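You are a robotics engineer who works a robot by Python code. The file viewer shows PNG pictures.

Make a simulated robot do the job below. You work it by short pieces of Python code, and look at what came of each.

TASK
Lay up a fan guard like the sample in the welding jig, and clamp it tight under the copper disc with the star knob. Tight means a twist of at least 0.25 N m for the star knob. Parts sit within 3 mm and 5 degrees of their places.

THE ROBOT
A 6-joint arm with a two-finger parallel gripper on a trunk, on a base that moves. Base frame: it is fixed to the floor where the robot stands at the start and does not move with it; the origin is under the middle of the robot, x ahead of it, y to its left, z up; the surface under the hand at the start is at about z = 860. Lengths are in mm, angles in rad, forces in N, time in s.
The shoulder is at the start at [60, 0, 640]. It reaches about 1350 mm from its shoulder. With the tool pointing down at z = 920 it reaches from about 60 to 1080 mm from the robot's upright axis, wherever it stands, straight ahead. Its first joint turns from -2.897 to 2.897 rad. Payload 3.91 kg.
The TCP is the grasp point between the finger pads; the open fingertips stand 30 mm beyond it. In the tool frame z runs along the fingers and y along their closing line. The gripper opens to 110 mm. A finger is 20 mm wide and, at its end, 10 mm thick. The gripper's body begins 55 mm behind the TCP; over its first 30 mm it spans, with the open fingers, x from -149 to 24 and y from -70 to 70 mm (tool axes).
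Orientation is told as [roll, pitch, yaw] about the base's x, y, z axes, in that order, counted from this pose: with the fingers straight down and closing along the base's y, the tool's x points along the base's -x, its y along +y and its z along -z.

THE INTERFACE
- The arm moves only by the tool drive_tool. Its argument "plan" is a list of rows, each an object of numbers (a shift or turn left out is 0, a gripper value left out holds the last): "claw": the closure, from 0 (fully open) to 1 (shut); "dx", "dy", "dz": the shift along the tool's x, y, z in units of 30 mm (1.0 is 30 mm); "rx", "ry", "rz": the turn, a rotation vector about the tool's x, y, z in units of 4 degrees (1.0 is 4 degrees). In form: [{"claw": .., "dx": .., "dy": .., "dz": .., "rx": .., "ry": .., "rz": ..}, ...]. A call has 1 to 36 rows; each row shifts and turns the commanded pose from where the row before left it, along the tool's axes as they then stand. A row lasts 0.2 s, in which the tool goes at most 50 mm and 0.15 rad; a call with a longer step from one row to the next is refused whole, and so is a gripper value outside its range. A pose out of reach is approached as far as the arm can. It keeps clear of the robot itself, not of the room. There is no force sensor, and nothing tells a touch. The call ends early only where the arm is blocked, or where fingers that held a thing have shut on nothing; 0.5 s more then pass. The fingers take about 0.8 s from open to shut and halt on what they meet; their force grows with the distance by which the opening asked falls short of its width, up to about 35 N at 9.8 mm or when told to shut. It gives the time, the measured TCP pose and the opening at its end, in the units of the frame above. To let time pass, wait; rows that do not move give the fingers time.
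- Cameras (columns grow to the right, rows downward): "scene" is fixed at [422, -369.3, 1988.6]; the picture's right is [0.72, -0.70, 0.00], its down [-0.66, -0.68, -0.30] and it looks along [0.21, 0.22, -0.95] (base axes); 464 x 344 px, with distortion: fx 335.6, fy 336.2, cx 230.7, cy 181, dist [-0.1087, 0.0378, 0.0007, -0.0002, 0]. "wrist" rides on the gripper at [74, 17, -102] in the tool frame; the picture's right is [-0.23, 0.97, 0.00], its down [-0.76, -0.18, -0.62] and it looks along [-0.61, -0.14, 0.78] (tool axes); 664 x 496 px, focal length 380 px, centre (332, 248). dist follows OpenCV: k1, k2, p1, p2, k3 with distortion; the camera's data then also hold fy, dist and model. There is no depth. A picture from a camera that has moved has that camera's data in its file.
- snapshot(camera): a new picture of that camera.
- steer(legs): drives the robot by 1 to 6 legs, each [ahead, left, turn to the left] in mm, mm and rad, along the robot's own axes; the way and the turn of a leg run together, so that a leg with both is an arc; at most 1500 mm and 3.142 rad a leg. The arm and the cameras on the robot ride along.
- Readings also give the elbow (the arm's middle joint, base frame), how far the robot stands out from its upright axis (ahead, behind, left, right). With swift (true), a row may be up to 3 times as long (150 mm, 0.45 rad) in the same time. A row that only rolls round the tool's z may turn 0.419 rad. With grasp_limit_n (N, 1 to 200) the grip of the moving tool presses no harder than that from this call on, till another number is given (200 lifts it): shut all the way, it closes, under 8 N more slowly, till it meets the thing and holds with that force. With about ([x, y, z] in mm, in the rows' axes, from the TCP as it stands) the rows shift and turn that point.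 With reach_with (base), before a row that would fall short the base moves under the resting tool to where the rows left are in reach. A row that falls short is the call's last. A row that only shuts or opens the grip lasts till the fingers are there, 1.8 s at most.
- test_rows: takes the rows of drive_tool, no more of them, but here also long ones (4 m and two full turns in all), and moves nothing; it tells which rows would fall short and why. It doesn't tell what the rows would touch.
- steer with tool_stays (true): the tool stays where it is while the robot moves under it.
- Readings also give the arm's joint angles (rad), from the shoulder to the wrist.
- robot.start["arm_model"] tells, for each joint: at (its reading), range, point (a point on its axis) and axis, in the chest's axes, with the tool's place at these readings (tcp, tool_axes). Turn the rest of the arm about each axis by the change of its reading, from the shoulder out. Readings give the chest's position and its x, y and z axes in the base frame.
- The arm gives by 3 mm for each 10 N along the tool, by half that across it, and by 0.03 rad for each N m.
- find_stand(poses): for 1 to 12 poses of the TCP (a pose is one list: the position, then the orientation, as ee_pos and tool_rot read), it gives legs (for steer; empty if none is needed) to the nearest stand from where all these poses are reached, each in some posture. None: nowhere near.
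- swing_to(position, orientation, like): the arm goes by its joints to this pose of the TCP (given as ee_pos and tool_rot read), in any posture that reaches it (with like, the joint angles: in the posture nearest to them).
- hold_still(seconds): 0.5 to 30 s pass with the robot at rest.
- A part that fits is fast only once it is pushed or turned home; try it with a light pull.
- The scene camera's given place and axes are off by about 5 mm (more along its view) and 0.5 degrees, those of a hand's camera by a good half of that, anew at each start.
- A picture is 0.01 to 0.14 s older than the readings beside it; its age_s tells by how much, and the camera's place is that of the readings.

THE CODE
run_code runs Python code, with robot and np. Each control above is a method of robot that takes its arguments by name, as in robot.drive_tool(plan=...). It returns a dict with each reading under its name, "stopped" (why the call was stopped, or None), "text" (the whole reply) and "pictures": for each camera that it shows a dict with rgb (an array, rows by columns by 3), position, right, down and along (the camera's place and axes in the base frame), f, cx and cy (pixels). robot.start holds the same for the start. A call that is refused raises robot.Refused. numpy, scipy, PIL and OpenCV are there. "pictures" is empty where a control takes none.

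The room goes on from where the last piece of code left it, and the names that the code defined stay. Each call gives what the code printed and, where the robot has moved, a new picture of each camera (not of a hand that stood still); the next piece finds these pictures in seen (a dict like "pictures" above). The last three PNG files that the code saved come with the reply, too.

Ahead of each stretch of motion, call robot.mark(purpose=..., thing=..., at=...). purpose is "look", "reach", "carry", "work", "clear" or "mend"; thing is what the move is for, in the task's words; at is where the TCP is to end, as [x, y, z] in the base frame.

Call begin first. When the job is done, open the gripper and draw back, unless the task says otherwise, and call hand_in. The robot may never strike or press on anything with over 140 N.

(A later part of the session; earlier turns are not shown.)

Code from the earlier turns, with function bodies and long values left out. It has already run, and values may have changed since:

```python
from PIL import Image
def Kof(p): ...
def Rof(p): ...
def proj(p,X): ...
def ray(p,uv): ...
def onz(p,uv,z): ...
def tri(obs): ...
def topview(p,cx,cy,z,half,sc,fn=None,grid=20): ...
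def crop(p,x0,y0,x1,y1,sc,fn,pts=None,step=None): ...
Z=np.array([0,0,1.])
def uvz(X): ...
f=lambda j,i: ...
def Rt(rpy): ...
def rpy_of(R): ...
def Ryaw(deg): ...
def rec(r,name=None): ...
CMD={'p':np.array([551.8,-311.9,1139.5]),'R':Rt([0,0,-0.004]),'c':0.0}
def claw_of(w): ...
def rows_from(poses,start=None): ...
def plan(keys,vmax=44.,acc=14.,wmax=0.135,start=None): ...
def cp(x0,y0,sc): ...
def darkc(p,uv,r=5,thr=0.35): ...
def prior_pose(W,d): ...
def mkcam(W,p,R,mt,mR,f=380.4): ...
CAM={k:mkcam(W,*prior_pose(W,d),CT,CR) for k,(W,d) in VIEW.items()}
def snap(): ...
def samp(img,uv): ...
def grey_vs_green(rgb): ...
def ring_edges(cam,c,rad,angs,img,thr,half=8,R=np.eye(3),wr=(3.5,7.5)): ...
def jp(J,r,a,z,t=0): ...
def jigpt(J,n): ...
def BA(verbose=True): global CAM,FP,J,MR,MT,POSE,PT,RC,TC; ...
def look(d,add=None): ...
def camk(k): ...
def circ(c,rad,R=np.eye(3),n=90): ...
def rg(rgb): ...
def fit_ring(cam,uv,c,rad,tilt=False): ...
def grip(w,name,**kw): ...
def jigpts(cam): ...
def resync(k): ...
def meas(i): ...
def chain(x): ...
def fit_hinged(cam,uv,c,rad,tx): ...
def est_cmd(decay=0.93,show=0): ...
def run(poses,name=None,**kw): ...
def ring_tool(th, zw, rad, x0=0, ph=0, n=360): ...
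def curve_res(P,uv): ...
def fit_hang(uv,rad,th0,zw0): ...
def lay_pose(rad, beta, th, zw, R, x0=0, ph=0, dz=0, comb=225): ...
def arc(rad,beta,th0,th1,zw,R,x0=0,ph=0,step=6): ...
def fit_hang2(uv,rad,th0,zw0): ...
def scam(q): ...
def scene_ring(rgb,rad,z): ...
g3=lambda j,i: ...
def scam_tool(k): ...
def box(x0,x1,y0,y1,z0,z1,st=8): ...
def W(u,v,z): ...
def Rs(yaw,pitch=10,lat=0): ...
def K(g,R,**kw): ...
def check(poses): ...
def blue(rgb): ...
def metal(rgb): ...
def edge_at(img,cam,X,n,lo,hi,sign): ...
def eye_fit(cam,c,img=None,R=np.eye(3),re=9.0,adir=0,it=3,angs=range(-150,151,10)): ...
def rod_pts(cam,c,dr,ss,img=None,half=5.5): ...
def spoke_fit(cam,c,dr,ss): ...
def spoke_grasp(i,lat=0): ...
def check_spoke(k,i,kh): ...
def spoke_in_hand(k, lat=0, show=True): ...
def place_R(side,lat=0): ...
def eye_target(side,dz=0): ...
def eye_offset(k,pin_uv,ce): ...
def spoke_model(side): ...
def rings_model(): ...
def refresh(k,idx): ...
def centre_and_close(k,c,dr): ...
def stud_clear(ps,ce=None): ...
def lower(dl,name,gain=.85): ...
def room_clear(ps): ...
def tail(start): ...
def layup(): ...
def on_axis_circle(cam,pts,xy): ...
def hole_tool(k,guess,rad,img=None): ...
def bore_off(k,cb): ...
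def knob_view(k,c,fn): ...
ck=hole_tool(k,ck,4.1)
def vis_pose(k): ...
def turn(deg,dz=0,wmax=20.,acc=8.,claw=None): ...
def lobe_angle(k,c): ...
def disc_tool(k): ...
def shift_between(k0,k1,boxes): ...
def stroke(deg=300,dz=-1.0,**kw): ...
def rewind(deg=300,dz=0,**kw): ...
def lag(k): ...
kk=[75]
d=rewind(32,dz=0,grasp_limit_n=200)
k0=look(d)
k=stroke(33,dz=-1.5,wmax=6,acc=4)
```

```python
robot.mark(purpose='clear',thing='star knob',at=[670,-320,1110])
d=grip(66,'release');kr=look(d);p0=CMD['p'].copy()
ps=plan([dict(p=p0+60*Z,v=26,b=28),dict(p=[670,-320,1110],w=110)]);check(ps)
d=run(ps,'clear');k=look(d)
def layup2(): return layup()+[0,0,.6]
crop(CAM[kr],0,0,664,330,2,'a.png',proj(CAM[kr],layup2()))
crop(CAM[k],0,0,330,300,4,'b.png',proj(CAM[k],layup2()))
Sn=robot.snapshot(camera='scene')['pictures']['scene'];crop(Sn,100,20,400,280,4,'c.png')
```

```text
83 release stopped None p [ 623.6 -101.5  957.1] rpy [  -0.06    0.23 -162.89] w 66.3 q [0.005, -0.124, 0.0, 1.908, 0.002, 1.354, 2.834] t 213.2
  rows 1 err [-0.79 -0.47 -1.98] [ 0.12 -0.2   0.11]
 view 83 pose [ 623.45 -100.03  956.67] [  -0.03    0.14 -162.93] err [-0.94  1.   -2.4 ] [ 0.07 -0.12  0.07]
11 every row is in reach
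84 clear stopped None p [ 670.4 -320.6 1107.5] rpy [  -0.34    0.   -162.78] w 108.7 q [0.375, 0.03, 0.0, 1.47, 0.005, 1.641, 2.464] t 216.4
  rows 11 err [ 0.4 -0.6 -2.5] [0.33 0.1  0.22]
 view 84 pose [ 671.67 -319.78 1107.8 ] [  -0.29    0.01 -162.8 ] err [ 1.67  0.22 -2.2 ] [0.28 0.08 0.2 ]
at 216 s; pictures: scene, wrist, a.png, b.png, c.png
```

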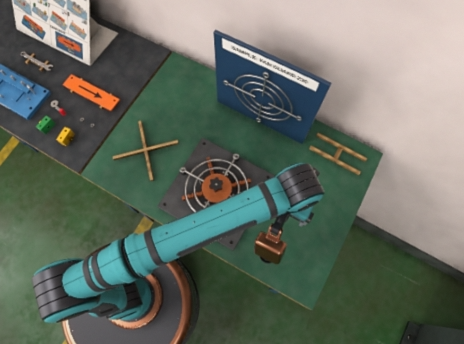

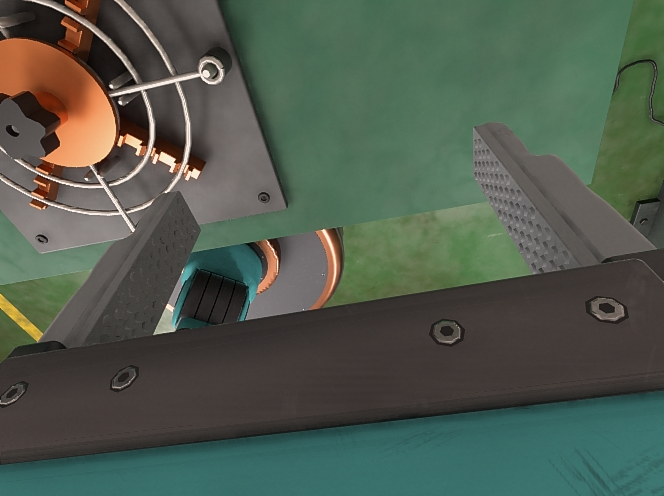

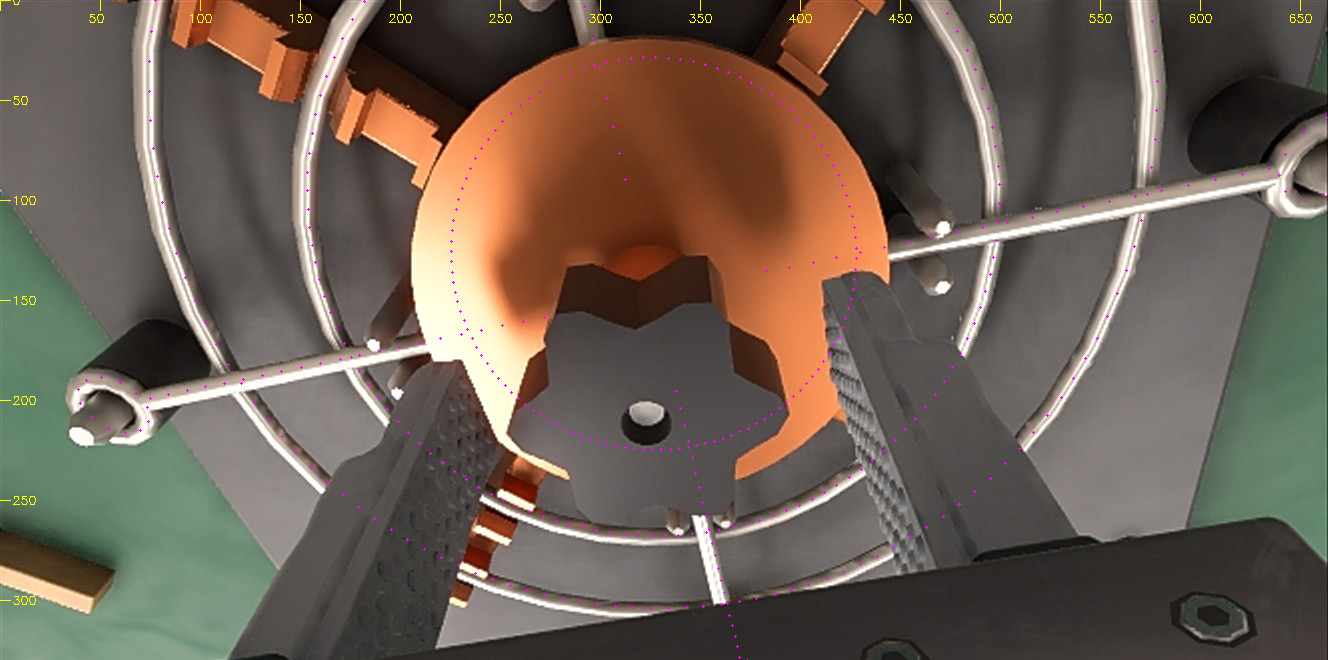

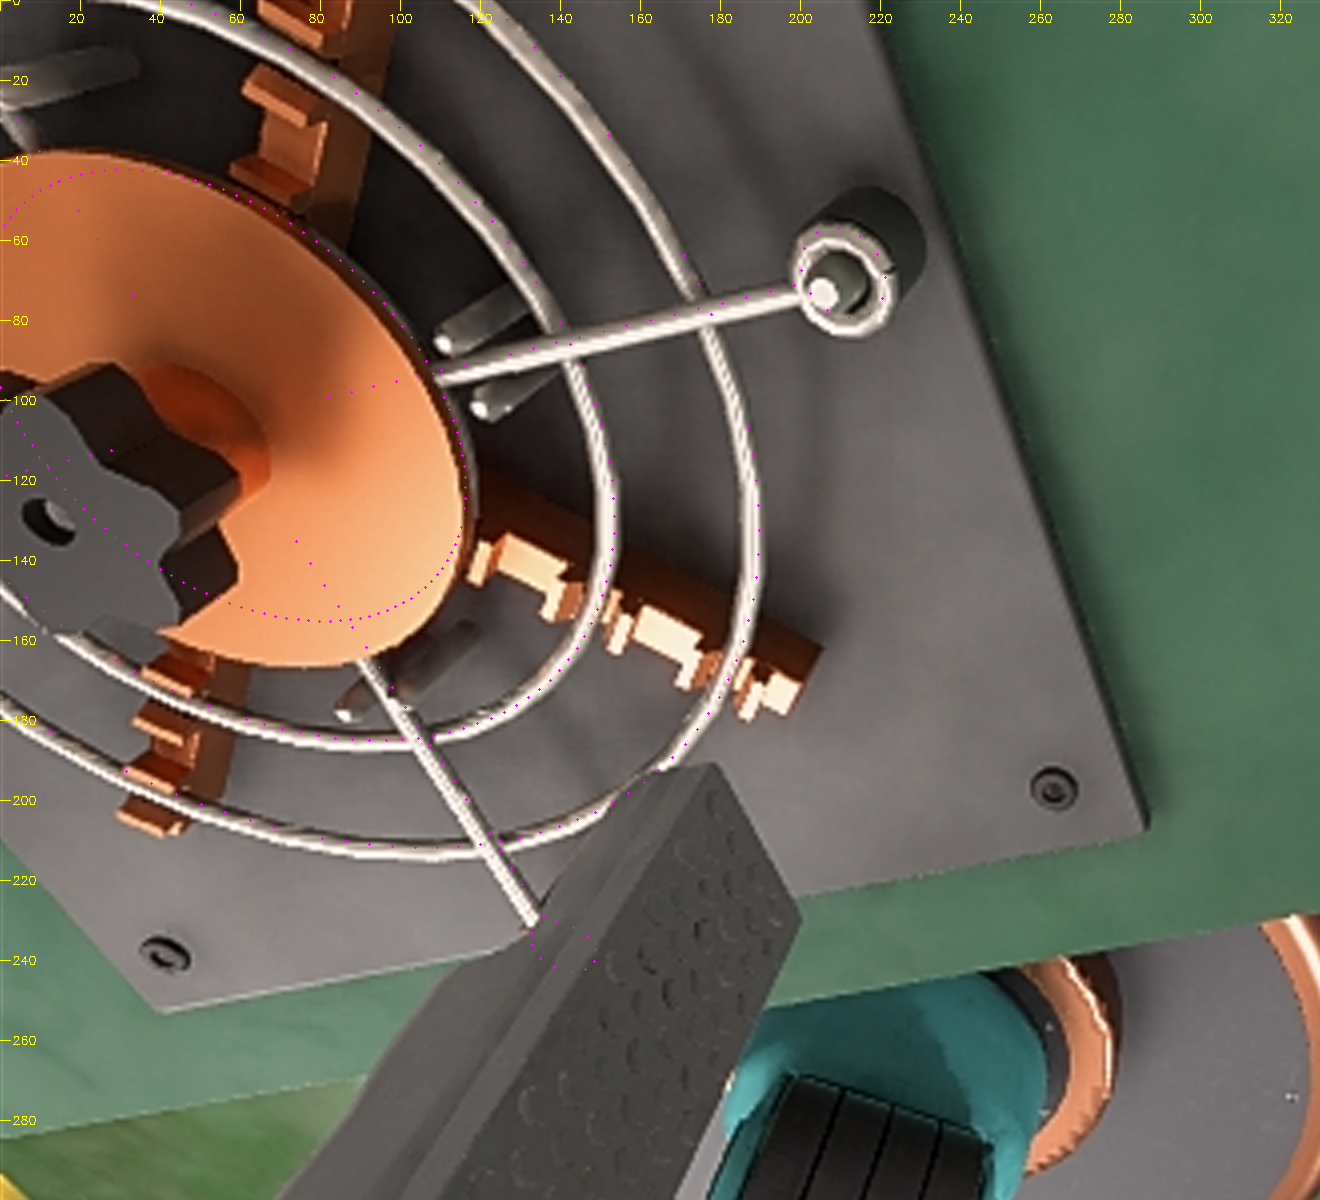

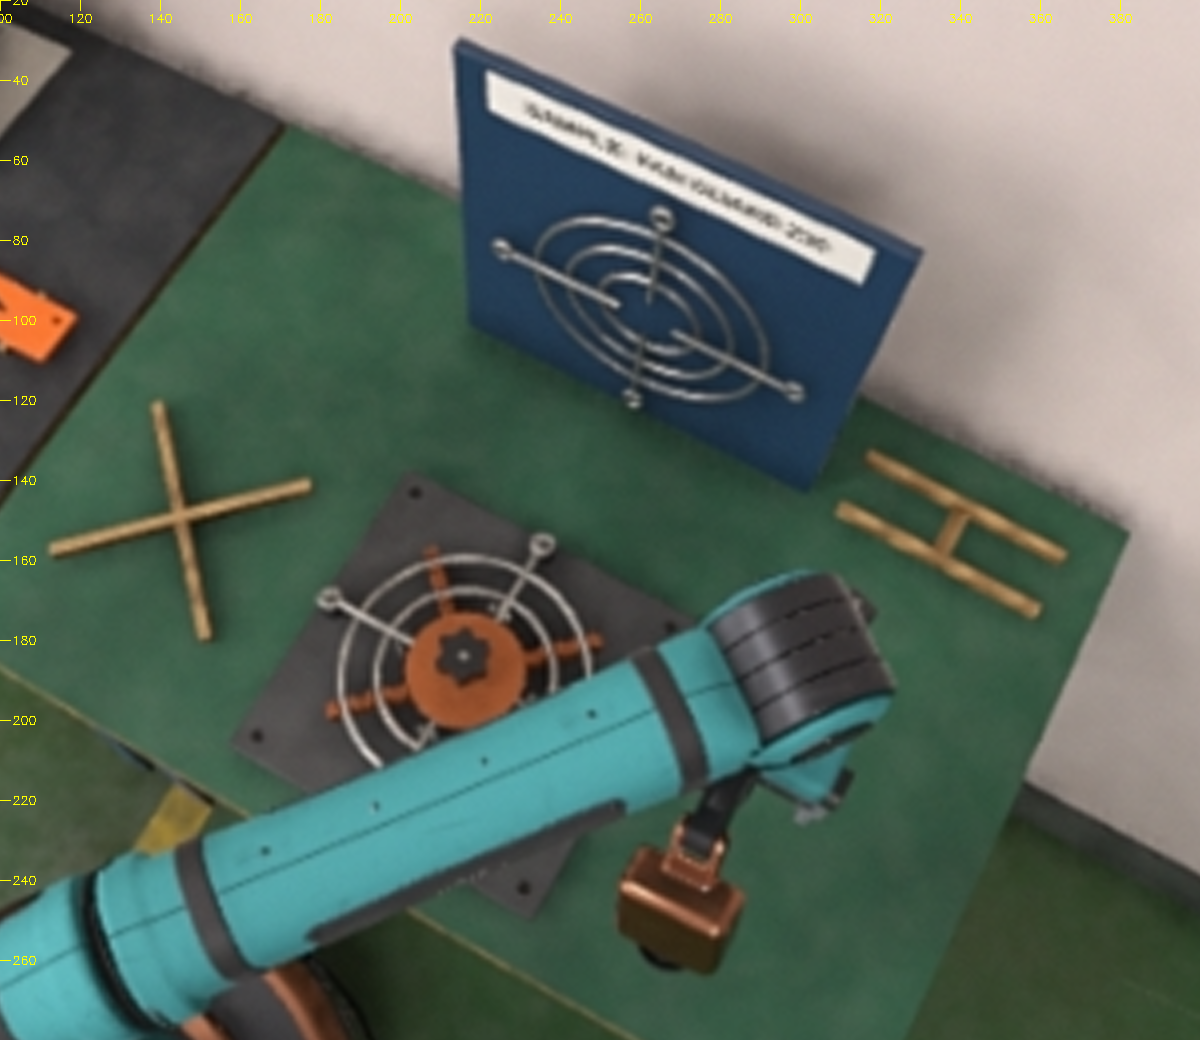

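Request:
hand_in()

```text
Handed in.
```

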